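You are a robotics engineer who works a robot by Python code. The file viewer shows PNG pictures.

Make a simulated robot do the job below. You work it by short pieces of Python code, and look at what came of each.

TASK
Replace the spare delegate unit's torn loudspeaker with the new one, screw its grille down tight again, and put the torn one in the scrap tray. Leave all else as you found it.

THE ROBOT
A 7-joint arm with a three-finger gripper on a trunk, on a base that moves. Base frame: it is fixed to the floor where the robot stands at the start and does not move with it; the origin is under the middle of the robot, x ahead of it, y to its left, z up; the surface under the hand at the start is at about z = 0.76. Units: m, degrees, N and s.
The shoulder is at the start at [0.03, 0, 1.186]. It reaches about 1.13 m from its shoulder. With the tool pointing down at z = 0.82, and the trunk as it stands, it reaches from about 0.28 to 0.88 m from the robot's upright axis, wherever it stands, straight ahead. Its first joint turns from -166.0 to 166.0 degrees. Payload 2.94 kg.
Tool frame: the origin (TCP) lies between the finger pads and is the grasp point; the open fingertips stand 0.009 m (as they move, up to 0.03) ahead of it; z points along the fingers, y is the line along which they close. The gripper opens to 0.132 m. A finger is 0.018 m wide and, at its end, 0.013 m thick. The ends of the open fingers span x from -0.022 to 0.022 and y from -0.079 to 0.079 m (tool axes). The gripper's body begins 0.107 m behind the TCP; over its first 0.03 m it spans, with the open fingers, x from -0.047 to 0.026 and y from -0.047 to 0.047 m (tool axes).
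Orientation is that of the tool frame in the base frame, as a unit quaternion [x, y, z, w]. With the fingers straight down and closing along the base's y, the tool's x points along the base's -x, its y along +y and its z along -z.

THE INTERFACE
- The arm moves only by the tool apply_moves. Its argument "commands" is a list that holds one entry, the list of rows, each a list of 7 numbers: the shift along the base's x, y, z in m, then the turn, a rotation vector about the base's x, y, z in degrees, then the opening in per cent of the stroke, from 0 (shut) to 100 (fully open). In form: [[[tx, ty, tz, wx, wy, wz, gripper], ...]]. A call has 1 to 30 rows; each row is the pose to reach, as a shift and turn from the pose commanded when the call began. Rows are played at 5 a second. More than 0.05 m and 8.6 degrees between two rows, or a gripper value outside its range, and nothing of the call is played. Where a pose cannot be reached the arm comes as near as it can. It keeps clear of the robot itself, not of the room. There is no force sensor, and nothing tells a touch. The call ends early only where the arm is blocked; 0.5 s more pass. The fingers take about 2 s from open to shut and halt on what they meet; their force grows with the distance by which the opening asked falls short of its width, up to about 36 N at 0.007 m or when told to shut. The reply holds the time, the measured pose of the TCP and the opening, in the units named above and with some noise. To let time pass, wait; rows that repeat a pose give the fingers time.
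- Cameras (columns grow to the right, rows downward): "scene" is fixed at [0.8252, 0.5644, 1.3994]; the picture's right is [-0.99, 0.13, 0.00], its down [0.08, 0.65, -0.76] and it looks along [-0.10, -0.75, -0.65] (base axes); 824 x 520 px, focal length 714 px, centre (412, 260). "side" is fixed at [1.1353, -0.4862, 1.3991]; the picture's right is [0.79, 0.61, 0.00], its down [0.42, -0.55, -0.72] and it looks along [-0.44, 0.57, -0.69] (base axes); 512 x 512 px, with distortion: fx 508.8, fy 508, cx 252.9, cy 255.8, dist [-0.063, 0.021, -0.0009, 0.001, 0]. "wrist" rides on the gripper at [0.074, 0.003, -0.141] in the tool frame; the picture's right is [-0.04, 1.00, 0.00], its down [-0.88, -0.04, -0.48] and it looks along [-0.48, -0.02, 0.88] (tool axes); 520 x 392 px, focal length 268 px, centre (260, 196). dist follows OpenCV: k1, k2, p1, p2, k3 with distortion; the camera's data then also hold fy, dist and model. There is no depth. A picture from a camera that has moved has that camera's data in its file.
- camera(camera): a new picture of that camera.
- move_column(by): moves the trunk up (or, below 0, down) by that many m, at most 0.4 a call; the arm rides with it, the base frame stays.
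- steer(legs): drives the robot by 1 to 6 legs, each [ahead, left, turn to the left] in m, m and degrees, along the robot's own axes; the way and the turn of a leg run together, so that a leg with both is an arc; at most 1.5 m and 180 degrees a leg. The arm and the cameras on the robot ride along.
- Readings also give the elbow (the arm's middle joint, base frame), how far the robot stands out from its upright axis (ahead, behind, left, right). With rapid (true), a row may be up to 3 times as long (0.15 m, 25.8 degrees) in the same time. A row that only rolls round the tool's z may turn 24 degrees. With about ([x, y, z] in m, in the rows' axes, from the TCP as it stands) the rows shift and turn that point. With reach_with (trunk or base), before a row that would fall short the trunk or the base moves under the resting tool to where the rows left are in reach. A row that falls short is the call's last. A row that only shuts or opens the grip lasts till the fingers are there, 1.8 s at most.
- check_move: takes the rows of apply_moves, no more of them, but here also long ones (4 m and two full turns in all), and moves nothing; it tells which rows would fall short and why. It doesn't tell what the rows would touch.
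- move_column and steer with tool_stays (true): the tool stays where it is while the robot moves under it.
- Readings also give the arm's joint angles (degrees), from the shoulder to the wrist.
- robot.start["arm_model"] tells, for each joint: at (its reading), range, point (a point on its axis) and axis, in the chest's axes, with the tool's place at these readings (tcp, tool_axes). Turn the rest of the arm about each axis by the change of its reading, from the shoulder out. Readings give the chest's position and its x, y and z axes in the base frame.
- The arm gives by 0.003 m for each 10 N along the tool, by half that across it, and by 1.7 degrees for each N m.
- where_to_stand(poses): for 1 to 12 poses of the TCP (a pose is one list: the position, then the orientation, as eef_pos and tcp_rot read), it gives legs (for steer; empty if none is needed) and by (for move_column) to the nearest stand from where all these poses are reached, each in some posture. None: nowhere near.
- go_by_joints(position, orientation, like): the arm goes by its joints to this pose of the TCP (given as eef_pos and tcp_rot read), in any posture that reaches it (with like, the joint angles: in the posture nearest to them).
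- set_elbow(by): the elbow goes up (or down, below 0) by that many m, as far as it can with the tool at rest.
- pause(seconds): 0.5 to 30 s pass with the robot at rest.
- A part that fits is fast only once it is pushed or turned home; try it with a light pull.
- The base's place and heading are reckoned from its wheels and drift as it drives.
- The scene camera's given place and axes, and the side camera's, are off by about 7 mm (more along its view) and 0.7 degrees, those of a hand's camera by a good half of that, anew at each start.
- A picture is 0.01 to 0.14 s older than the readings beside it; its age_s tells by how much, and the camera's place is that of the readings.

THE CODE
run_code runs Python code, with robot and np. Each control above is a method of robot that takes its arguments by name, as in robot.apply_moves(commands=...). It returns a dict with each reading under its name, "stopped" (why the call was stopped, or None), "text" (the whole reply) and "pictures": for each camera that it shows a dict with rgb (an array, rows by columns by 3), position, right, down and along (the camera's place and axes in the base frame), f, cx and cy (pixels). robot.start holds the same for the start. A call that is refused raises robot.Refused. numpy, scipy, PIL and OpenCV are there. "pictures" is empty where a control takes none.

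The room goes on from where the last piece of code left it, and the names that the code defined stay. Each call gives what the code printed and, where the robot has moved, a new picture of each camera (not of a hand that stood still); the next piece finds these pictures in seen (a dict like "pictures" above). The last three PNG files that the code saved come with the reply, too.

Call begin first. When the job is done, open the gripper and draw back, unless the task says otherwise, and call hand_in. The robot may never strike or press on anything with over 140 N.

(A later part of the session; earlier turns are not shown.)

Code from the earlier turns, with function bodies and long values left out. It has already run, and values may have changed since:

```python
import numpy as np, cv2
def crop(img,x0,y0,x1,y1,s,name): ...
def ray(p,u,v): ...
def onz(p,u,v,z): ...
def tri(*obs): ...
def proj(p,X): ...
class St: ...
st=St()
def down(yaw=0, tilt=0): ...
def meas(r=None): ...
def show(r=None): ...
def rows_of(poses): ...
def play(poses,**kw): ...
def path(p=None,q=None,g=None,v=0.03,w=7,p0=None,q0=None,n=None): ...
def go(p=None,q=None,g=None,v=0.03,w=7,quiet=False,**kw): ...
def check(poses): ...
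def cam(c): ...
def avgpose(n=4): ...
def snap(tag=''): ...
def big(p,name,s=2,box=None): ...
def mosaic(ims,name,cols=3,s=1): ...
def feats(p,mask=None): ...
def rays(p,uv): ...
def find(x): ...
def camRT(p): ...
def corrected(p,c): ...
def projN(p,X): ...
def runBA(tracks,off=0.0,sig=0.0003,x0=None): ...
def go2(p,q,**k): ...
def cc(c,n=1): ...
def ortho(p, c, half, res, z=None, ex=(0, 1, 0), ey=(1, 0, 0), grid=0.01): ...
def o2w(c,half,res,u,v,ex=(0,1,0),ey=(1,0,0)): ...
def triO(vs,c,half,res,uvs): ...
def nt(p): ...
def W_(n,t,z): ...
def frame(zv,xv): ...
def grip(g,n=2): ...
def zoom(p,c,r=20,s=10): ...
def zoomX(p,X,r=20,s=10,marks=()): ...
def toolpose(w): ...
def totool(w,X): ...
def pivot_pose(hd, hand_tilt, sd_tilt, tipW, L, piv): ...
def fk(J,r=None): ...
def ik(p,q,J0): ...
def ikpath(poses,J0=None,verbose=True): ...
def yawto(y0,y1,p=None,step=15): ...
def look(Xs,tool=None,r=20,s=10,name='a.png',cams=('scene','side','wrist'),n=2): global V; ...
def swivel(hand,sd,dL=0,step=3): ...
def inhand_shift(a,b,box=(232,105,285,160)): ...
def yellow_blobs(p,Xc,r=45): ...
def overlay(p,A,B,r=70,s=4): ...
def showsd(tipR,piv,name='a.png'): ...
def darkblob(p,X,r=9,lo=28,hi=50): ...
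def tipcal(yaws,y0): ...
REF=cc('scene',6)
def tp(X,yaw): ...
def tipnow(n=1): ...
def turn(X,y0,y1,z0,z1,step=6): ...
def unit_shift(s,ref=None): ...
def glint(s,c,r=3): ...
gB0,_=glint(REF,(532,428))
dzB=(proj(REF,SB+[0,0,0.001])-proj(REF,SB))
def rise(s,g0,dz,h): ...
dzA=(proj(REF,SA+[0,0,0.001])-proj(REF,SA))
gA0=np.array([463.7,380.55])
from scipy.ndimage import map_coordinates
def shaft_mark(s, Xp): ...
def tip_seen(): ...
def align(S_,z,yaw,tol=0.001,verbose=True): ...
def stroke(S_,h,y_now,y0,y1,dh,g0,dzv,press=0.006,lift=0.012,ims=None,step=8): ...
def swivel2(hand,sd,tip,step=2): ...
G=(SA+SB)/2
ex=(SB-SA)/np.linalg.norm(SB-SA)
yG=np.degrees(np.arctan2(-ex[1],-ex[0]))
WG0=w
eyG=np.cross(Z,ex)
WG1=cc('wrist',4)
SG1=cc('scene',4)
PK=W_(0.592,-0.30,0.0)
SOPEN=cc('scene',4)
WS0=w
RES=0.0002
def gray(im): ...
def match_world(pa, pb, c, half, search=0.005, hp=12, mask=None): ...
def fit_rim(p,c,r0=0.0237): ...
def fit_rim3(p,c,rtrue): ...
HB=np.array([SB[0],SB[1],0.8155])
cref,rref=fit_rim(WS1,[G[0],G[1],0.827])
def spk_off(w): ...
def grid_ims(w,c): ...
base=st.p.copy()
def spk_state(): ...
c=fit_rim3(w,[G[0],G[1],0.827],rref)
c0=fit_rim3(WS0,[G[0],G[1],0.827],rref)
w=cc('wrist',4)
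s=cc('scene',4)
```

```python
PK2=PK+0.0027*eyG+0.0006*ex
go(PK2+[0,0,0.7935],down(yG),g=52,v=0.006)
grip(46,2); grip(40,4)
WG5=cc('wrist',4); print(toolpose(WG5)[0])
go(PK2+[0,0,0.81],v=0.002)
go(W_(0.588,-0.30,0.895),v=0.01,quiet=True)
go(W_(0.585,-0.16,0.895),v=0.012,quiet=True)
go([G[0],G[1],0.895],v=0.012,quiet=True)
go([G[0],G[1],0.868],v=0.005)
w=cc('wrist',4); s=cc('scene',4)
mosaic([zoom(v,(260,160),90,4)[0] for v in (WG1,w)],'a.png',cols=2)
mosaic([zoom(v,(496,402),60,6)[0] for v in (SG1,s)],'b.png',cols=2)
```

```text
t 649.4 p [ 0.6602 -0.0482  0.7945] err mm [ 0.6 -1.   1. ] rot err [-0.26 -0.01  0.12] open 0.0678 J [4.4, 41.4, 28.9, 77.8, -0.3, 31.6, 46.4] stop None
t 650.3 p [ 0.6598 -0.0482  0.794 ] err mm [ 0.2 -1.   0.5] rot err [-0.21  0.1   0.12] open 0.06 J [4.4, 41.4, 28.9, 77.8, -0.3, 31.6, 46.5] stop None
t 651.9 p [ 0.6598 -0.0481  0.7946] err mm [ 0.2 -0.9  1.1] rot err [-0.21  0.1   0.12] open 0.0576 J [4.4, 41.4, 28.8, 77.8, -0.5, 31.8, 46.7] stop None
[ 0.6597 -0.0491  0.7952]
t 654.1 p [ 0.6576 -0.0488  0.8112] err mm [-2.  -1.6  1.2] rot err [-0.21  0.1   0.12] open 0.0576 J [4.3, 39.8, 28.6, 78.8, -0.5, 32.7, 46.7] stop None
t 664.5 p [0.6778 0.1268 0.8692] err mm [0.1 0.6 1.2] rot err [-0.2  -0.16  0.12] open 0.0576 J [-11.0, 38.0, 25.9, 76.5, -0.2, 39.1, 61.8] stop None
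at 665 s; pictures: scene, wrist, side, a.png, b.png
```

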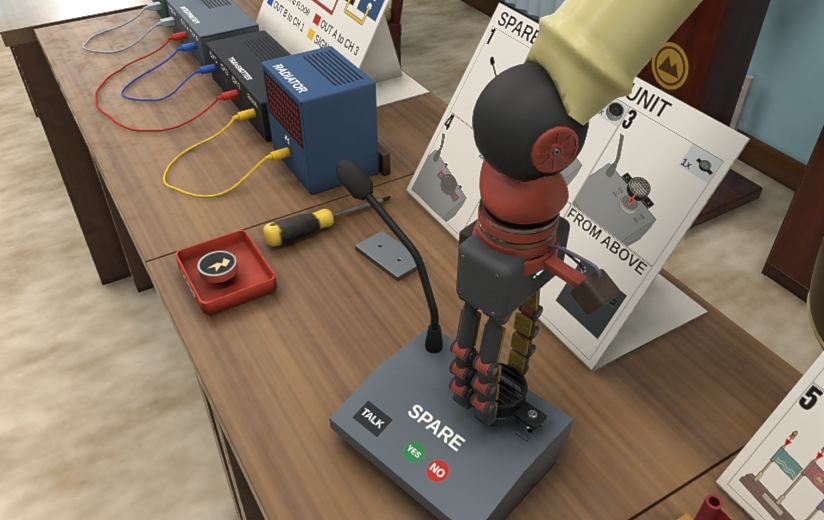

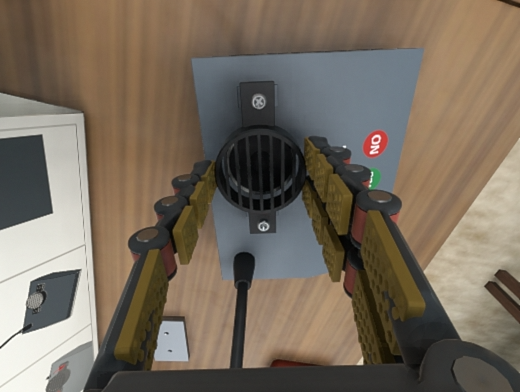

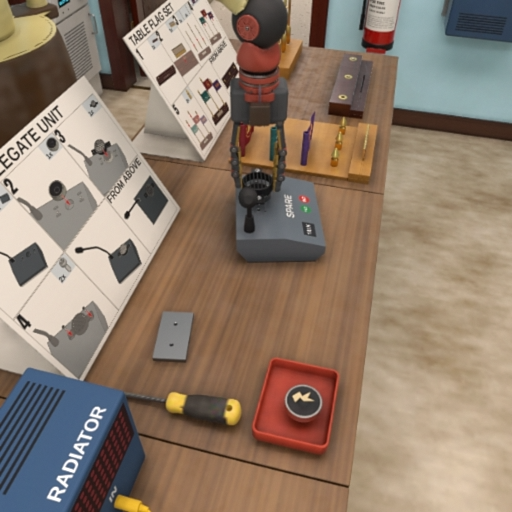

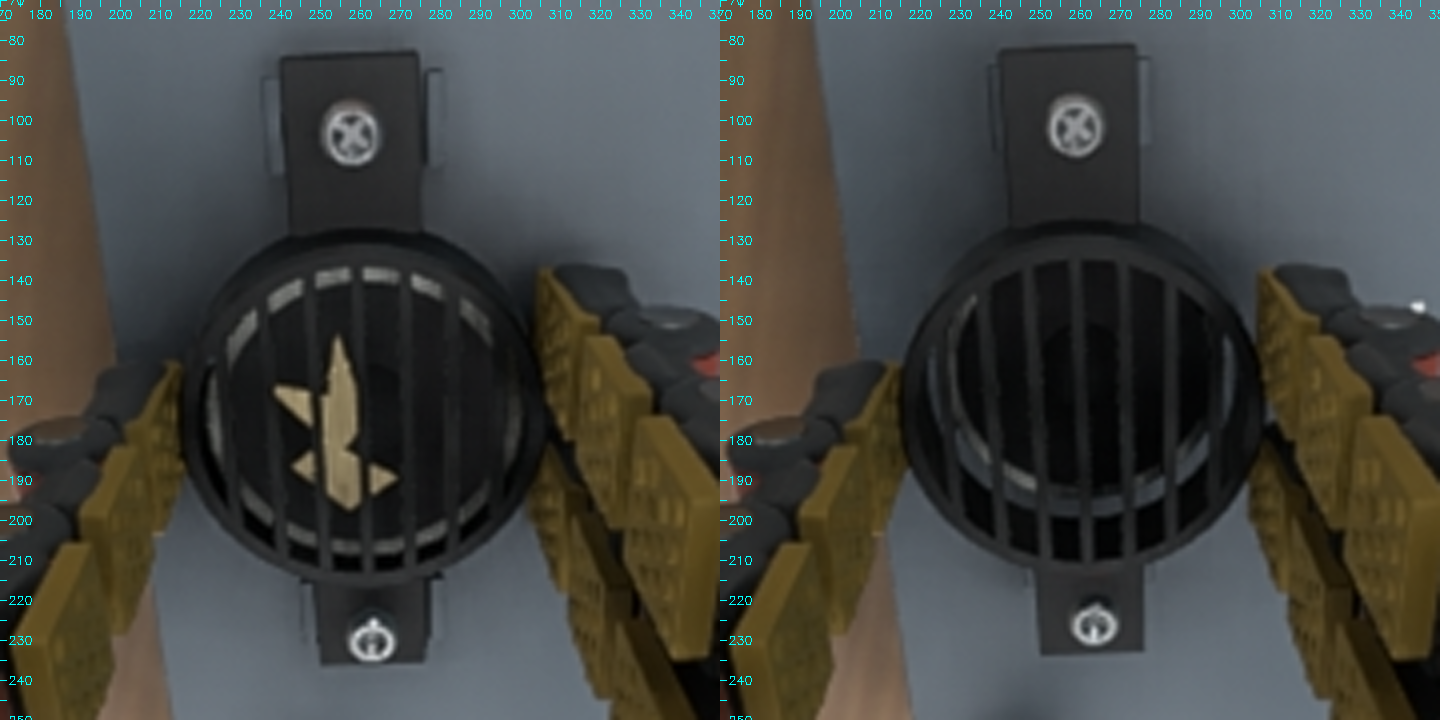

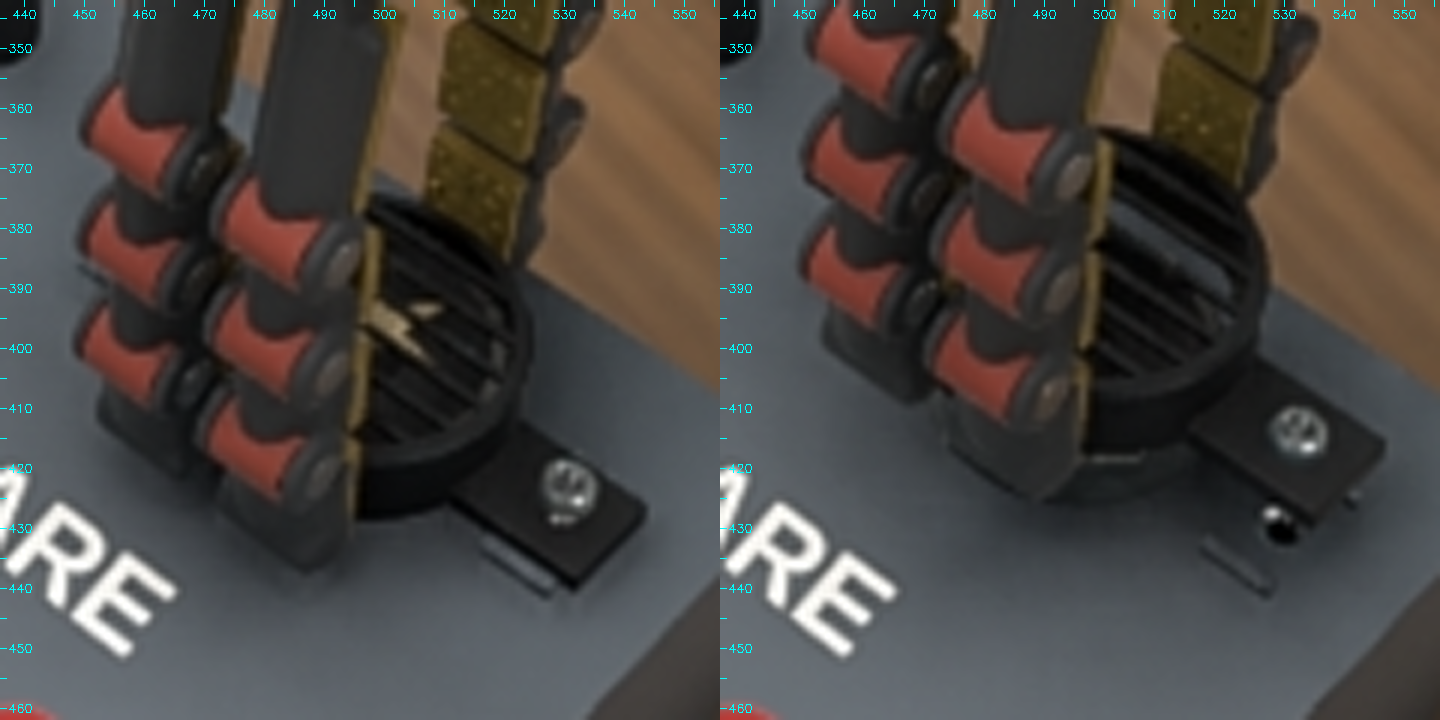

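```python
def match2(pa,ca,pb,cb,half,search=0.005,hp=15,blank=0):
    A=gray(ortho(pa,ca,half,RES,ex=ex,ey=eyG,grid=0)); B=gray(ortho(pb,cb,half+search,RES,ex=ex,ey=eyG,grid=0))
    if blank:
        A=np.minimum(A,blank);B=np.minimum(B,blank)
    def gm_(I):
        I=cv2.GaussianBlur(I,(0,0),1.5); return np.dstack([cv2.Sobel(I,cv2.CV_32F,1,0),cv2.Sobel(I,cv2.CV_32F,0,1)])
    m=cv2.matchTemplate(gm_(B),gm_(A),cv2.TM_CCORR_NORMED); j,i=np.unravel_index(m.argmax(),m.shape); k=(m.shape[0]-1)/2
    return ((i-k)*ex+(j-k)*eyG)*RES,float(m.max())
CORN=np.array([0.6044,0.1524,0.8155]); EB=np.array([G[0],G[1],0])+0.050*ex; EA=np.array([G[0],G[1],0])-0.050*ex
def gr_off(w,verbose=True):
    p,q=toolpose(w); ze=p[2]-0.0308
    du,s1=match2(WG0,CORN,w,CORN,0.010)
    dB,s2=match2(WG0,EB+[0,0,0.8197],w,EB+[0,0,ze],0.0125,blank=90)
    dA,s3=match2(WG0,EA+[0,0,0.8197],w,EA+[0,0,ze],0.0125,blank=90)
    oB=dB-du; oA=dA-du
    if verbose: print('z ear %.4f'%ze,'B right %.2f down %.2f'%(oB@-eyG*1000,oB@-ex*1000),'A right %.2f down %.2f'%(oA@-eyG*1000,oA@-ex*1000),np.round([s1,s2,s3],2),'tcp err',((p-st.p)*1000).round(1))
    return oB,oA,ze
gr_off(WG1); gr_off(w)
mosaic([ortho(w,[G[0],G[1],0.8155],0.075,0.0002,ex=-eyG,ey=-ex),ortho(w,[G[0],G[1],toolpose(w)[0][2]-0.0308],0.075,0.0002,ex=-eyG,ey=-ex)],'a.png',cols=2)
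```

```text
z ear 0.8187 B right 0.00 down 0.40 A right 0.20 down 2.00 [0.91 0.88 0.84] tcp err [ -0.5  -0.9 -18.5]
z ear 0.8376 B right 0.80 down -1.00 A right 0.40 down -1.40 [0.95 0.6  0.6 ] tcp err [-0.7 -1.   0.4]
at 665 s; pictures: a.png
```

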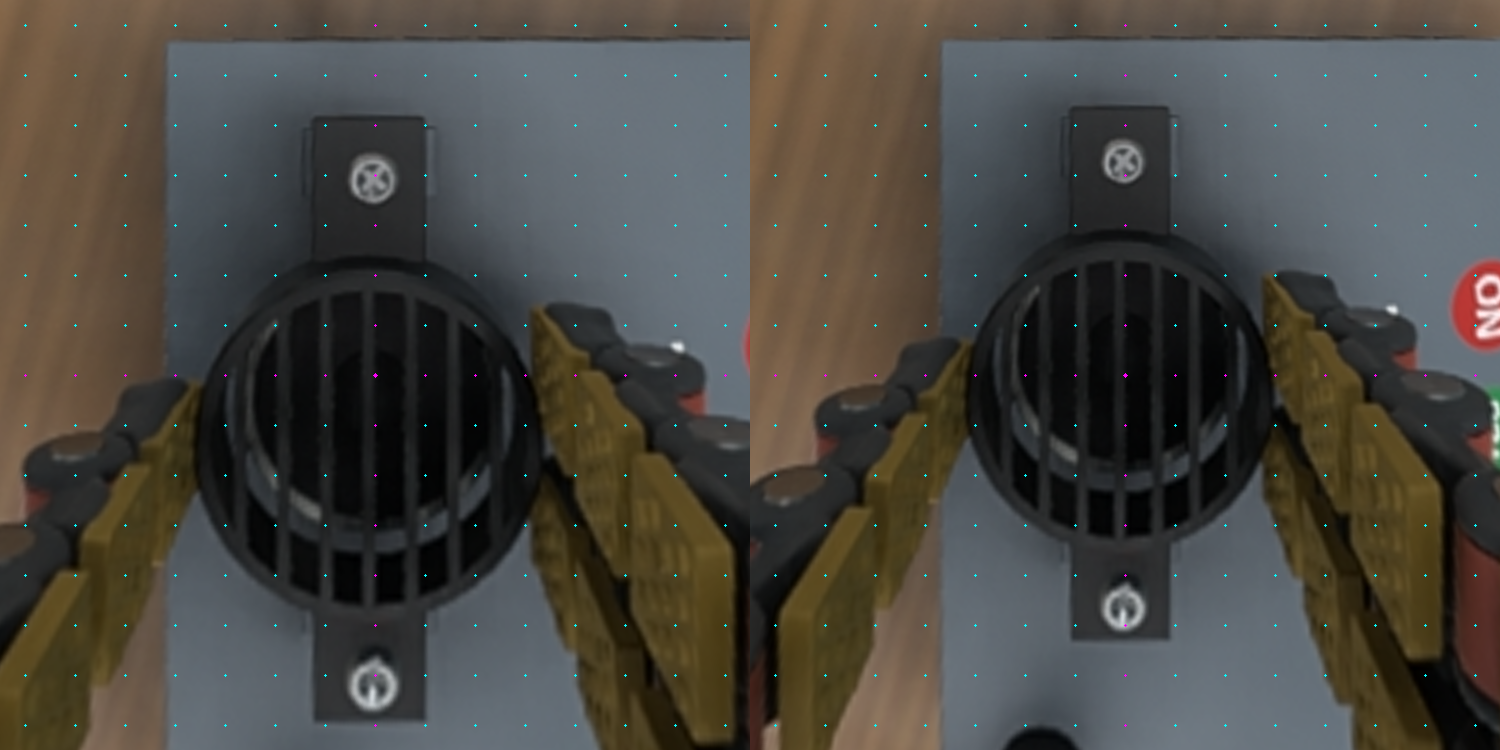

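```python
def gr_align(ze_t,tol=0.0005,n=5):
    for it in range(n):
        oB,oA,ze=gr_off(cc('wrist',3)); o=(oB+oA)/2; o=(o@eyG)*eyG+(oB@ex)*ex
        if np.linalg.norm(o)<tol and abs(ze-ze_t)<0.0015: return True
        go(st.p-np.array([o[0]*0.8,o[1]*0.8,(ze-ze_t)*0.9]),v=0.002,quiet=True)
    return False
print(gr_align(0.8340))
print(gr_align(0.8285))
s=cc('scene',4); mosaic([zoom(v,(496,402),60,6)[0] for v in (SG1,s)],'b.png',cols=2); print(unit_shift(s))
```

```text
z ear 0.8376 B right 0.60 down -1.00 A right 0.40 down -1.40 [0.95 0.6  0.6 ] tcp err [-0.7 -1.   0.4]
z ear 0.8341 B right 1.00 down 0.40 A right 0.80 down -0.20 [0.88 0.6  0.61] tcp err [ 0.4 -0.6  0.2]
z ear 0.8343 B right 0.40 down 0.40 A right 0.40 down -0.20 [0.93 0.62 0.59] tcp err [ 0.8 -0.6  0.5]
z ear 0.8349 B right -0.40 down -0.60 A right -0.40 down -1.00 [0.88 0.69 0.62] tcp err [ 1.3 -0.3  1.4]
z ear 0.8328 B right -0.00 down -0.20 A right -0.00 down -0.60 [0.92 0.64 0.61] tcp err [ 0.7 -0.7  0.1]
True
z ear 0.8328 B right -0.20 down -0.00 A right 0.20 down -0.80 [0.91 0.64 0.61] tcp err [ 0.7 -0.7  0.1]
z ear 0.8301 B right -0.20 down 0.80 A right -0.20 down 0.20 [0.92 0.73 0.64] tcp err [ 0.4 -1.2  1.3]
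z ear 0.8281 B right 0.40 down -0.40 A right 0.40 down -0.80 [0.9  0.65 0.6 ] tcp err [ 0.2 -0.8  0.7]
z ear 0.8292 B right 0.40 down -0.60 A right 0.80 down -1.20 [0.9  0.64 0.59] tcp err [-0.8 -0.1  1.5]
z ear 0.8294 B right -0.40 down 0.20 A right -0.40 down -0.40 [0.92 0.75 0.64] tcp err [1.6 0.6 2.3]
True
((-0.08, -0.03, 0.995), (-0.03, -0.09, 0.993))
at 669 s; pictures: scene, wrist, side, b.png
```

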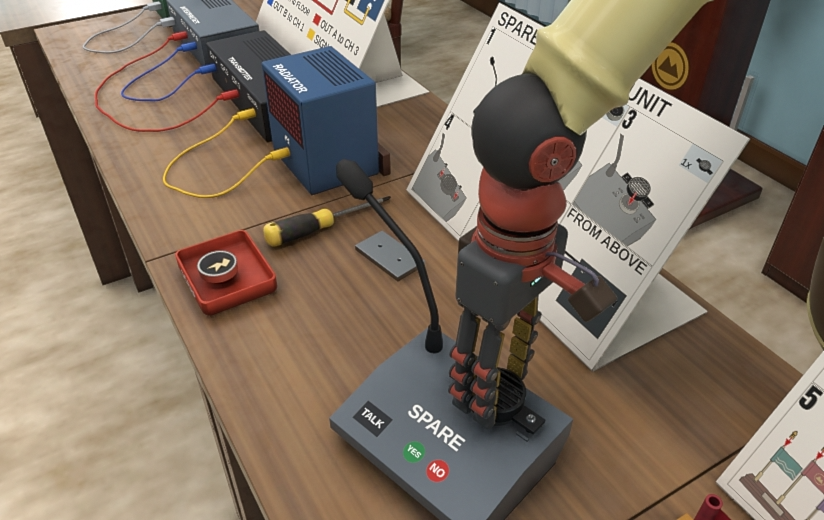

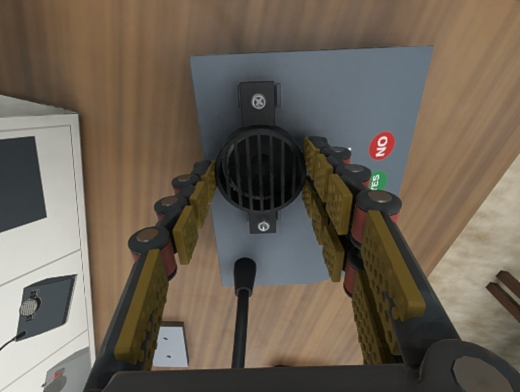

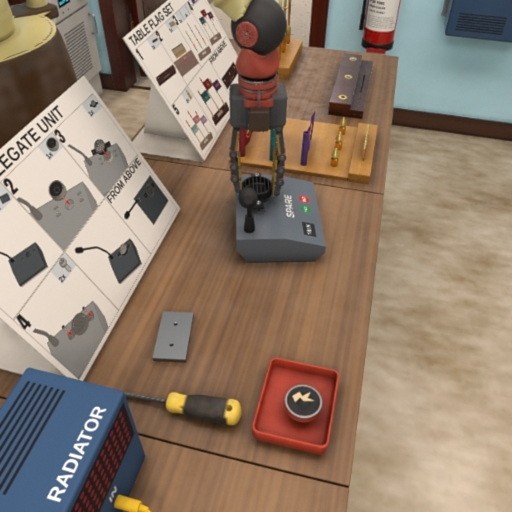

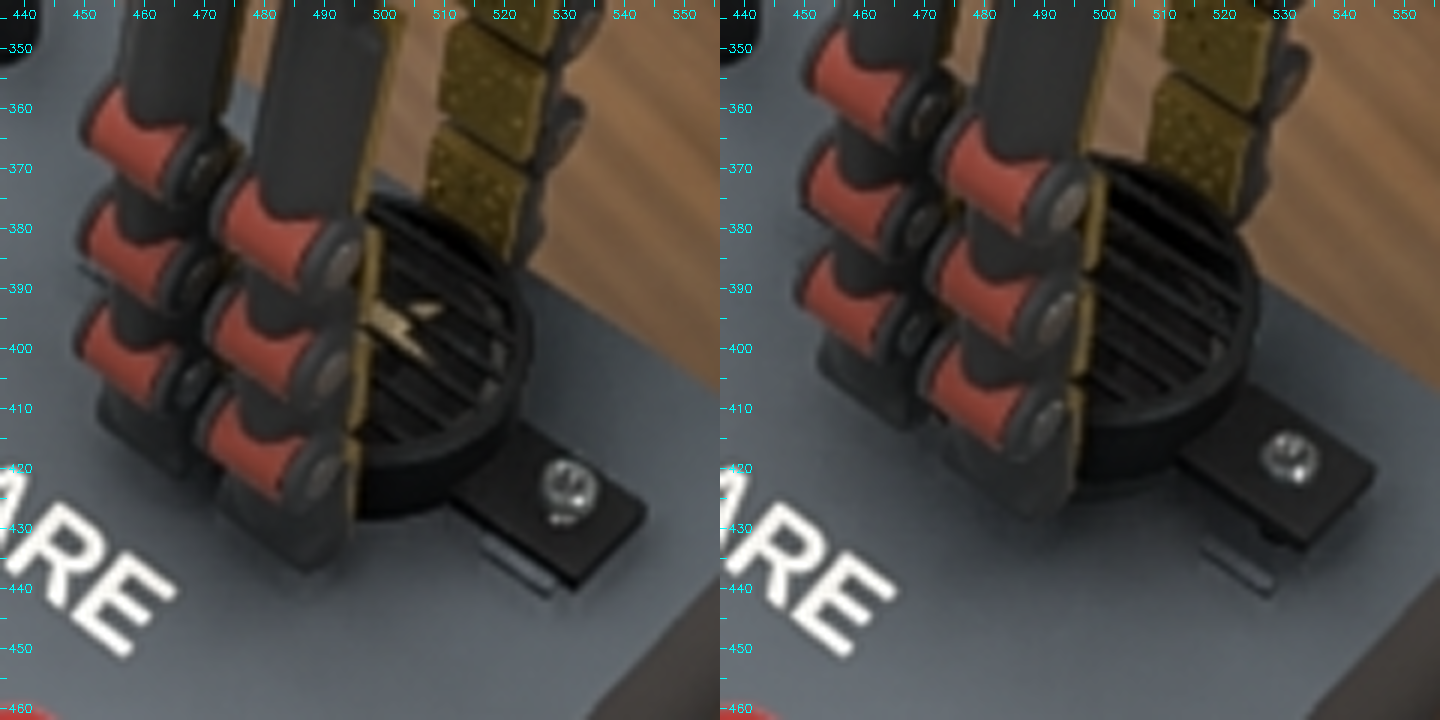

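```python
print(gr_align(0.8245,n=4))
ims=[zoom(cc('scene',3),(520,420),30,8)[0]]
for k in range(3):
    go(st.p+[0,0,-0.0022],v=0.001,quiet=True); oB,oA,ze=gr_off(cc('wrist',3)); ims.append(zoom(cc('scene',3),(520,420),30,8)[0])
    if (meas()[0]-st.p)[2]>0.004: break
w=cc('wrist',4); s=cc('scene',4); print(unit_shift(s))
mosaic([zoom(SG1,(520,420),30,8)[0]]+ims,'b.png',cols=3)
mosaic([zoom(v,(260,160),90,4)[0] for v in (WG1,w)],'a.png',cols=2)
```

```text
z ear 0.8294 B right -0.40 down 0.20 A right -0.20 down -0.40 [0.92 0.76 0.65] tcp err [1.6 0.6 2.3]
z ear 0.8239 B right -0.20 down 0.40 A right 0.00 down -1.60 [0.92 0.6  0.51] tcp err [ 0.3 -0.6  1.2]
True
z ear 0.8239 B right 0.00 down 0.20 A right 0.00 down -1.80 [0.91 0.59 0.52] tcp err [ 0.  -0.7  3.4]
z ear 0.8239 B right 0.00 down 0.40 A right 0.00 down -1.60 [0.91 0.58 0.51] tcp err [ 0.2 -0.7  5.6]
((-0.02, -0.09, 0.993), (0.02, -0.15, 0.984))
at 671 s; pictures: scene, wrist, side, b.png, a.png
```

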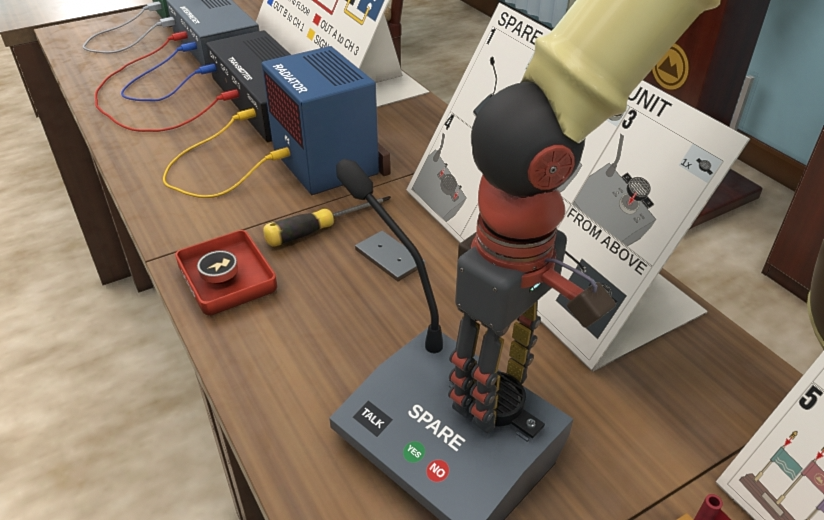

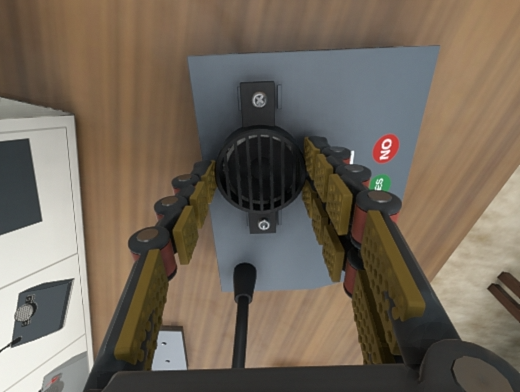

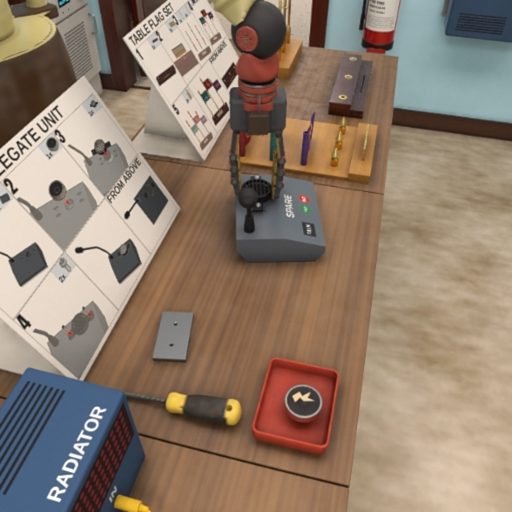

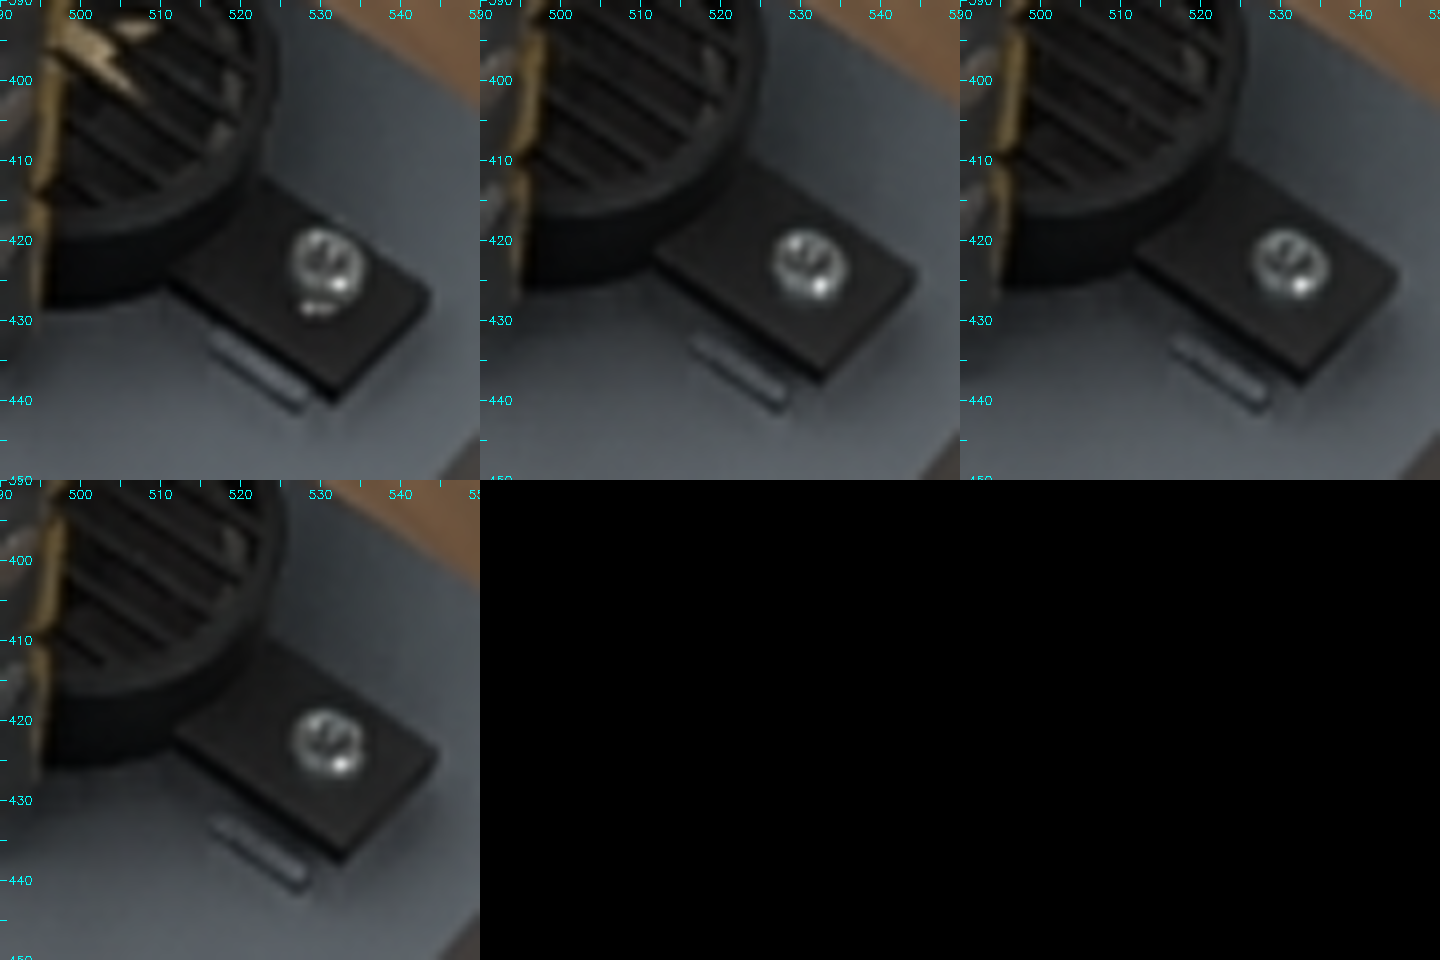

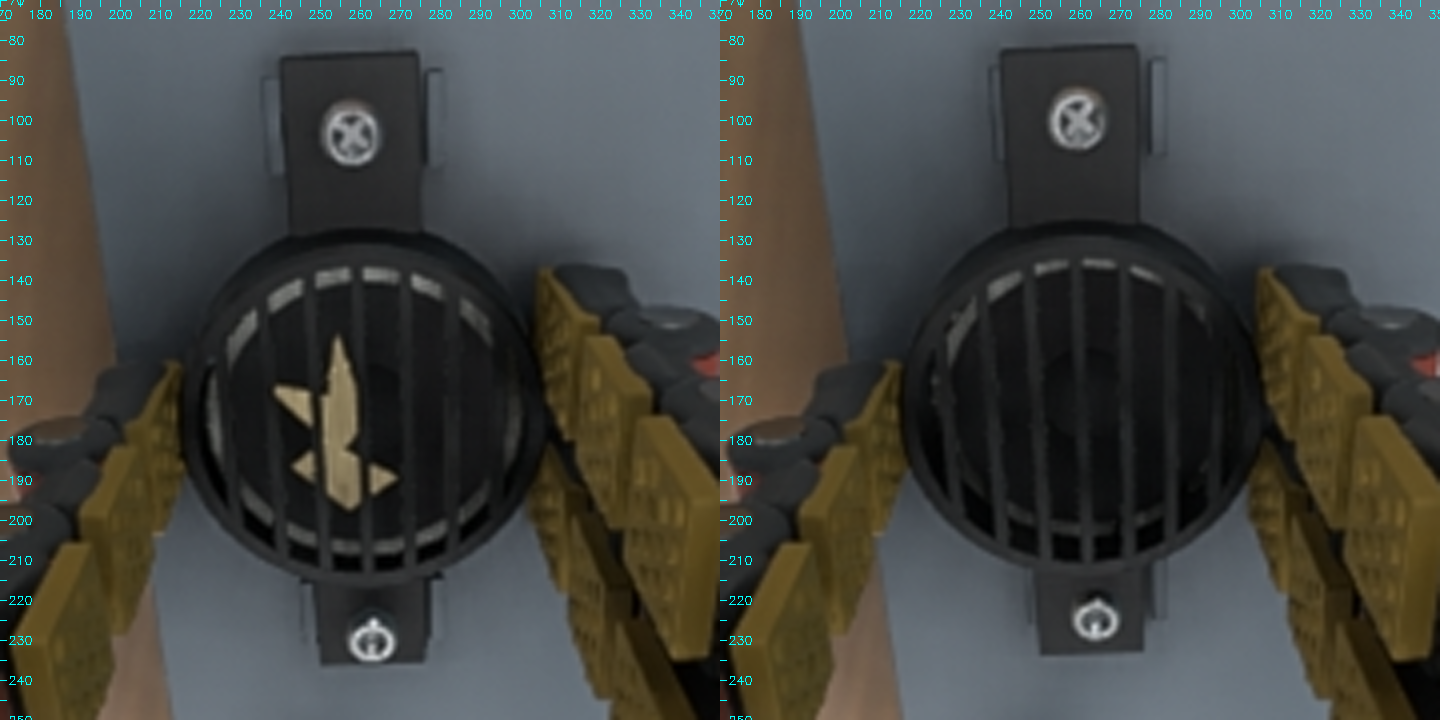

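```python
go(st.p+[0,0,0.003],quiet=True)
base=st.p.copy(); ims=[]
for d_ in (0.0007,0.0014,0.002):
    go(base-d_*eyG,quiet=True); w=cc('wrist',3); oB,oA,ze=gr_off(w); ims.append(zoom(w,(260,160),85,3)[0])
    if ze<0.8226: break
mosaic(ims,'a.png',cols=3)
```

```text
z ear 0.8239 B right 0.00 down 0.60 A right -0.00 down -1.20 [0.88 0.62 0.53] tcp err [ 0.  -1.1  2.6]
z ear 0.8231 B right 0.00 down 0.00 A right -0.20 down -1.40 [0.9  0.63 0.54] tcp err [-1.1 -1.3  1.8]
z ear 0.8236 B right 0.20 down -0.60 A right 0.40 down -1.40 [0.86 0.69 0.63] tcp err [1.3 1.  2.3]
at 673 s; pictures: scene, wrist, side, a.png
```

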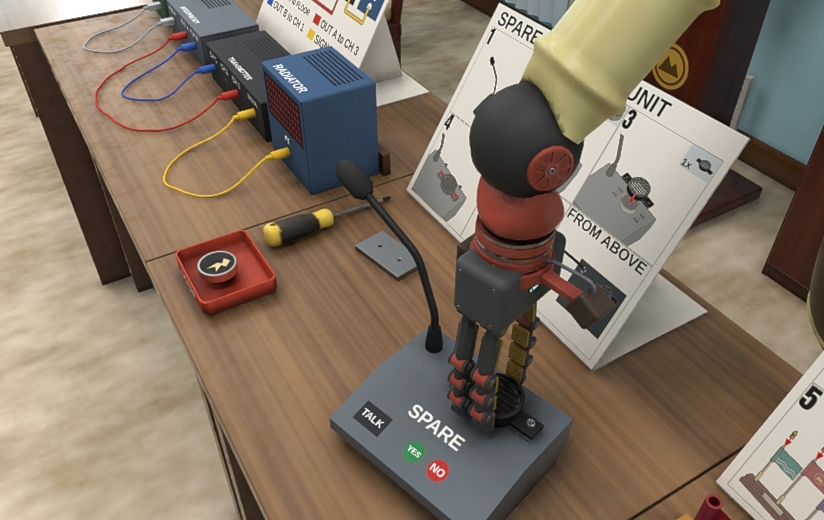

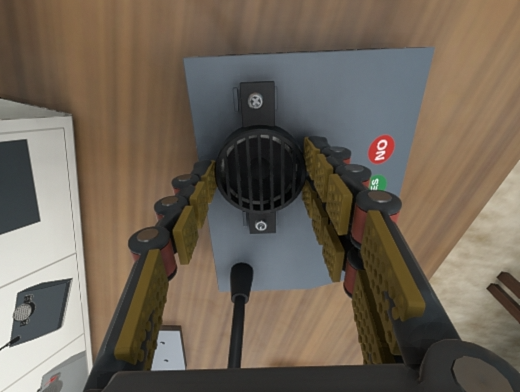

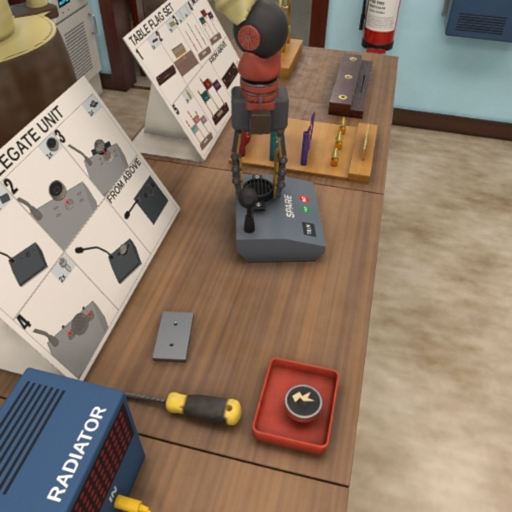

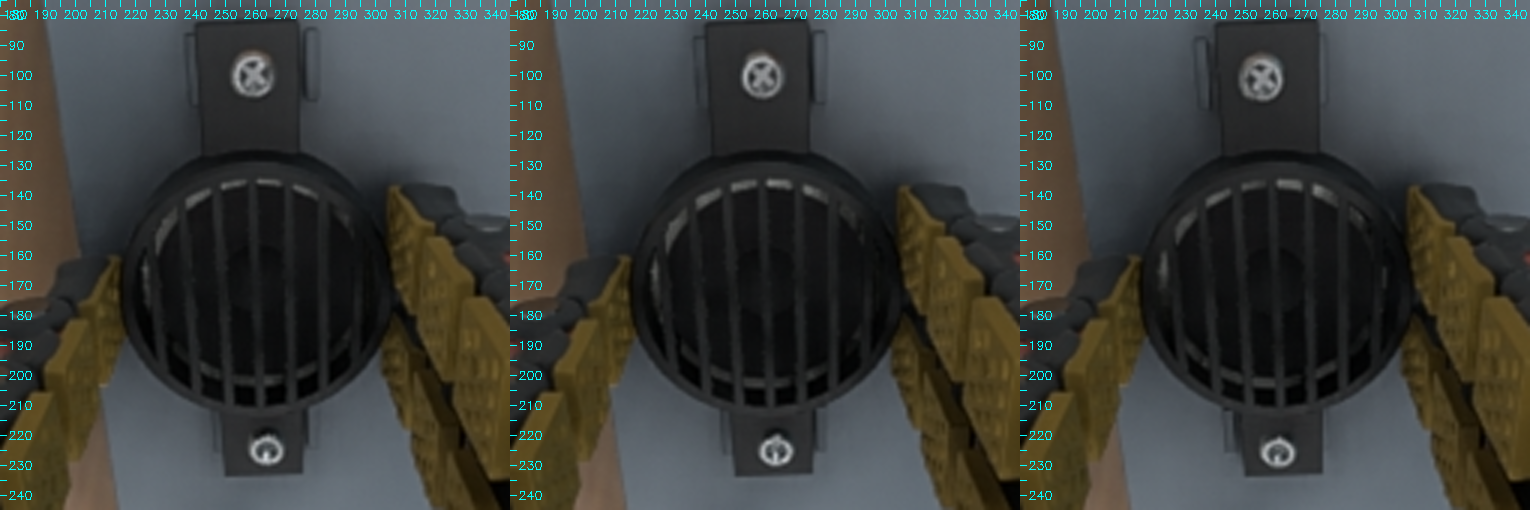

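```python
def prof(w,xc,z,hw=0.004):
    a=np.arange(-0.018,0.018,0.00005); b=np.arange(-hw,hw,0.0003)
    X=np.array([G[0],G[1],z])+(xc+b)[:,None,None]*ex-a[None,:,None]*eyG
    uv=projN(w,X)-0.5; return a,map_coordinates(gray(w['rgb']),[uv[...,1],uv[...,0]],order=3).mean(0)
def edges(w,ze):
    out=[]
    for xc in (0.047,-0.047):
        a,g=prof(w,xc,ze,0.002) if False else prof(w,np.sign(xc)*0.0505,ze,0.0015)
        d=np.gradient(cv2.GaussianBlur(g[None],(0,0),4)[0])
        l=a[(a>-0.0125)&(a<-0.007)][d[(a>-0.0125)&(a<-0.007)].argmin()]; r=a[(a>0.007)&(a<0.0125)][d[(a>0.007)&(a<0.0125)].argmax()]
        out.append(((l+r)/2,r-l))
    return out
def unit_edge(w):
    # back edge of the unit's top, along the ears (positive right)
    out=[]
    for xc in (0.05,-0.05):
        a=np.arange(-0.046,-0.035,0.00005); b=np.arange(-0.003,0.003,0.0003)
        X=np.array([G[0],G[1],0.8155])+(xc+b)[:,None,None]*ex-a[None,:,None]*eyG
        uv=projN(w,X)-0.5; im=w['rgb'].astype(np.float32); ch=im[...,2]-im[...,0]*0.5
        g=map_coordinates(ch,[uv[...,1],uv[...,0]],order=3).mean(0); d=np.gradient(cv2.GaussianBlur(g[None],(0,0),6)[0]); out.append(a[d[10:-10].argmax()+10])
    return out
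for nm,v,ze in (('WG0',WG0,0.8197),('WG1',WG1,0.8197),('WS0',WS0,0.8197),('now',w,0.8236)):
    print(nm,np.round(np.array(edges(v,ze)).ravel()*1000,2),np.round(np.array(unit_edge(v))*1000,2))
mosaic([ortho(v,[G[0],G[1],z],0.062,0.00016,ex=-eyG,ey=-ex) for v,z in ((WG1,0.8197),(w,0.8236))],'a.png',cols=2)
```

```text
WG0 [-0.72 19.95 -0.07 20.65] [-41.3  -41.15]
WG1 [-0.87 20.25 -0.42 20.55] [-41.45 -41.1 ]
WS0 [-0.5  24.    0.53 22.25] [-40.65 -40.55]
now [ 2.33 20.25  2.35 19.9 ] [-40.  -39.6]
at 673 s; pictures: a.png
```

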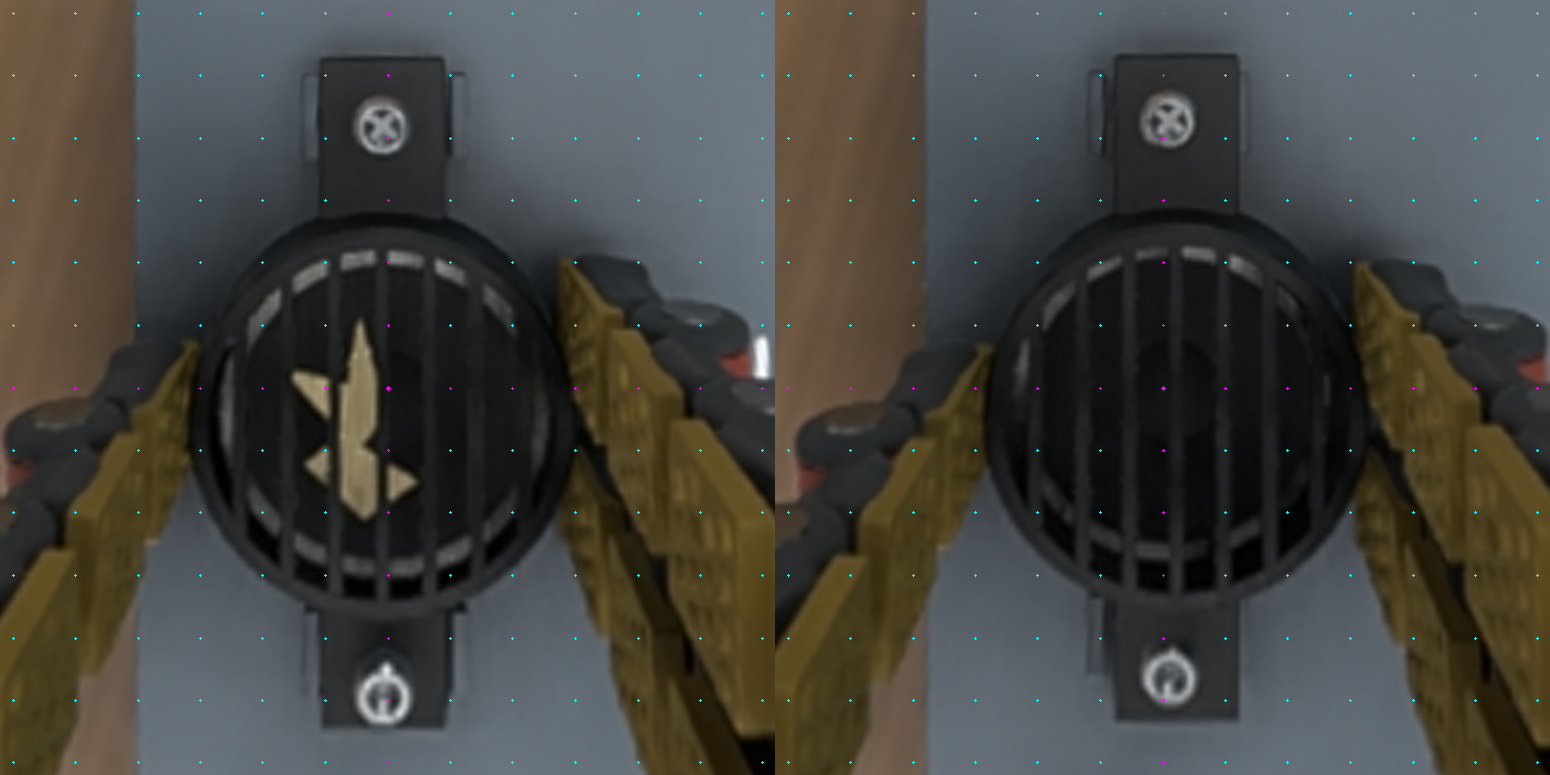

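```python
p,q=toolpose(w); earT=q.inv().apply(np.array([G[0],G[1],0.8236])-0.00234*eyG-p)
def gr2():
    w=cc('wrist',3); p,q=toolpose(w); e=p+q.apply(earT); o=(e-G)@-eyG-np.mean(unit_edge(w))-0.0409
    print('right %.2f ear z %.4f'%(o*1000,e[2]),'tcp err',((p-st.p)*1000).round(1)); return o,e[2],w
ims=[]
for k in range(8):
    o,ze,w=gr2(); ims.append(zoom(w,(260,160),85,2)[0])
    if ze<0.8222: print('dropped in'); break
    if abs(o)<0.0004: go(st.p+[0,0,-0.001],quiet=True)
    else: go(st.p+np.clip(o*0.6,-0.0006,0.0006)*eyG,quiet=True)
mosaic(ims,'a.png',cols=4)
```

```text
right 1.24 ear z 0.8236 tcp err [1.3 1.  2.3]
right 0.05 ear z 0.8231 tcp err [-1.1  0.2  1.8]
right 0.20 ear z 0.8234 tcp err [ 0.4 -0.9  3.1]
right -0.13 ear z 0.8204 tcp err [-0.1  0.3  1.1]
dropped in
at 675 s; pictures: scene, wrist, side, a.png
```

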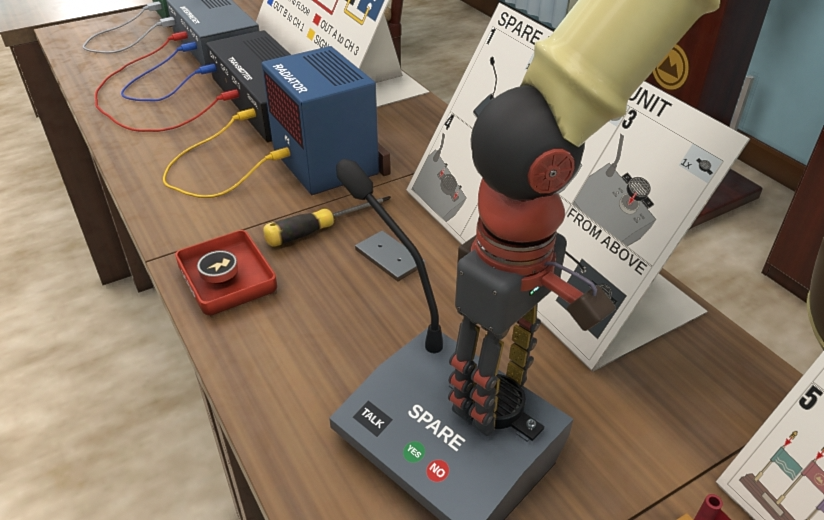

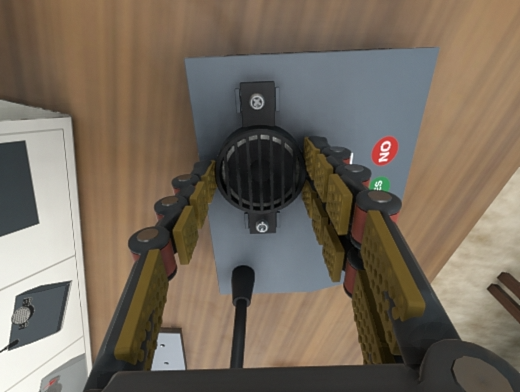

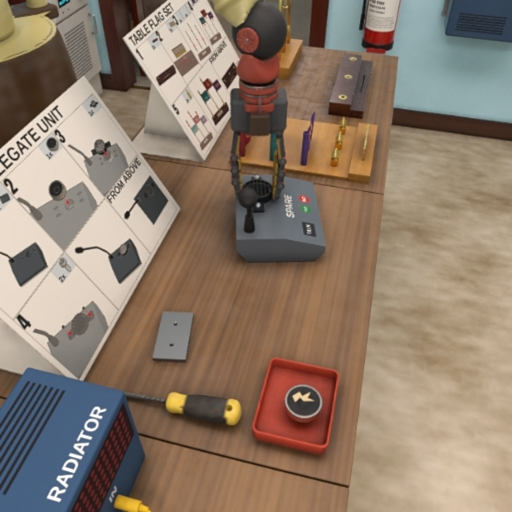

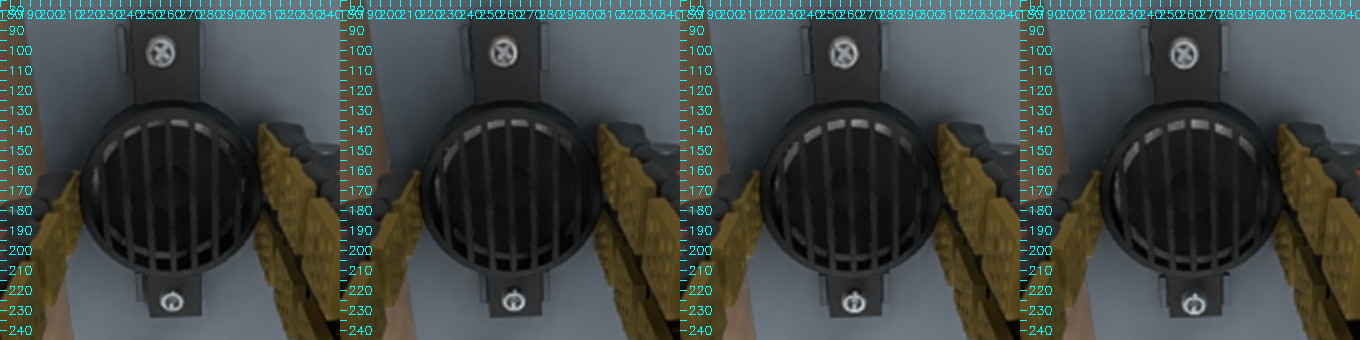

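```python
go(st.p+[0,0,-0.002],v=0.001,quiet=True); gr2()
grip(45,3); grip(55,3)
go([G[0],G[1],0.88],v=0.006)
w=cc('wrist',4); WG6=w
mosaic([ortho(v,[G[0],G[1],0.8197],0.062,0.00016,ex=-eyG,ey=-ex) for v in (WG0,w)],'a.png',cols=2)
go([G[0]-0.03,G[1],1.0],v=0.025,quiet=True)
go(W_(0.62,-0.30,1.12),down(-140),quiet=True)
s=cc('scene',6); SG6=s
mosaic([zoom(v,(496,402),55,7)[0] for v in (REF,s)],'b.png',cols=2)
print(rise(s,gA0,dzA,0.0035),rise(s,gB0,dzB,0.0035),unit_shift(s))
```

```text
right 0.20 ear z 0.8209 tcp err [-0.2 -1.   3.6]
t 677.2 p [0.6769 0.1252 0.8495] err mm [-1.1 -0.4  1.4] rot err [-0.26 -0.01  0.12] open 0.0594 J [-11.1, 39.8, 26.4, 75.6, -0.3, 37.8, 61.9] stop None
t 678.4 p [0.6768 0.1252 0.8498] err mm [-1.2 -0.4  1.7] rot err [-0.26 -0.01  0.12] open 0.0719 J [-11.1, 39.8, 26.4, 75.6, -0.4, 37.9, 62.0] stop None
t 680.1 p [0.6759 0.1261 0.8823] err mm [-1.8 -0.1  2.3] rot err [-0.26 -0.01  0.12] open 0.0719 J [-11.1, 37.0, 25.7, 76.9, -0.4, 40.2, 62.0] stop None
(np.float64(0.003821583079162826), array([ 0.75, -2.43]), np.float64(217.0)) (np.float64(0.0036630877041766304), array([ 0.66, -2.32]), np.float64(213.0)) ((-0.02, -0.09, 0.992), (0.01, -0.15, 0.985))
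at 684 s; pictures: scene, wrist, side, a.png, b.png
```

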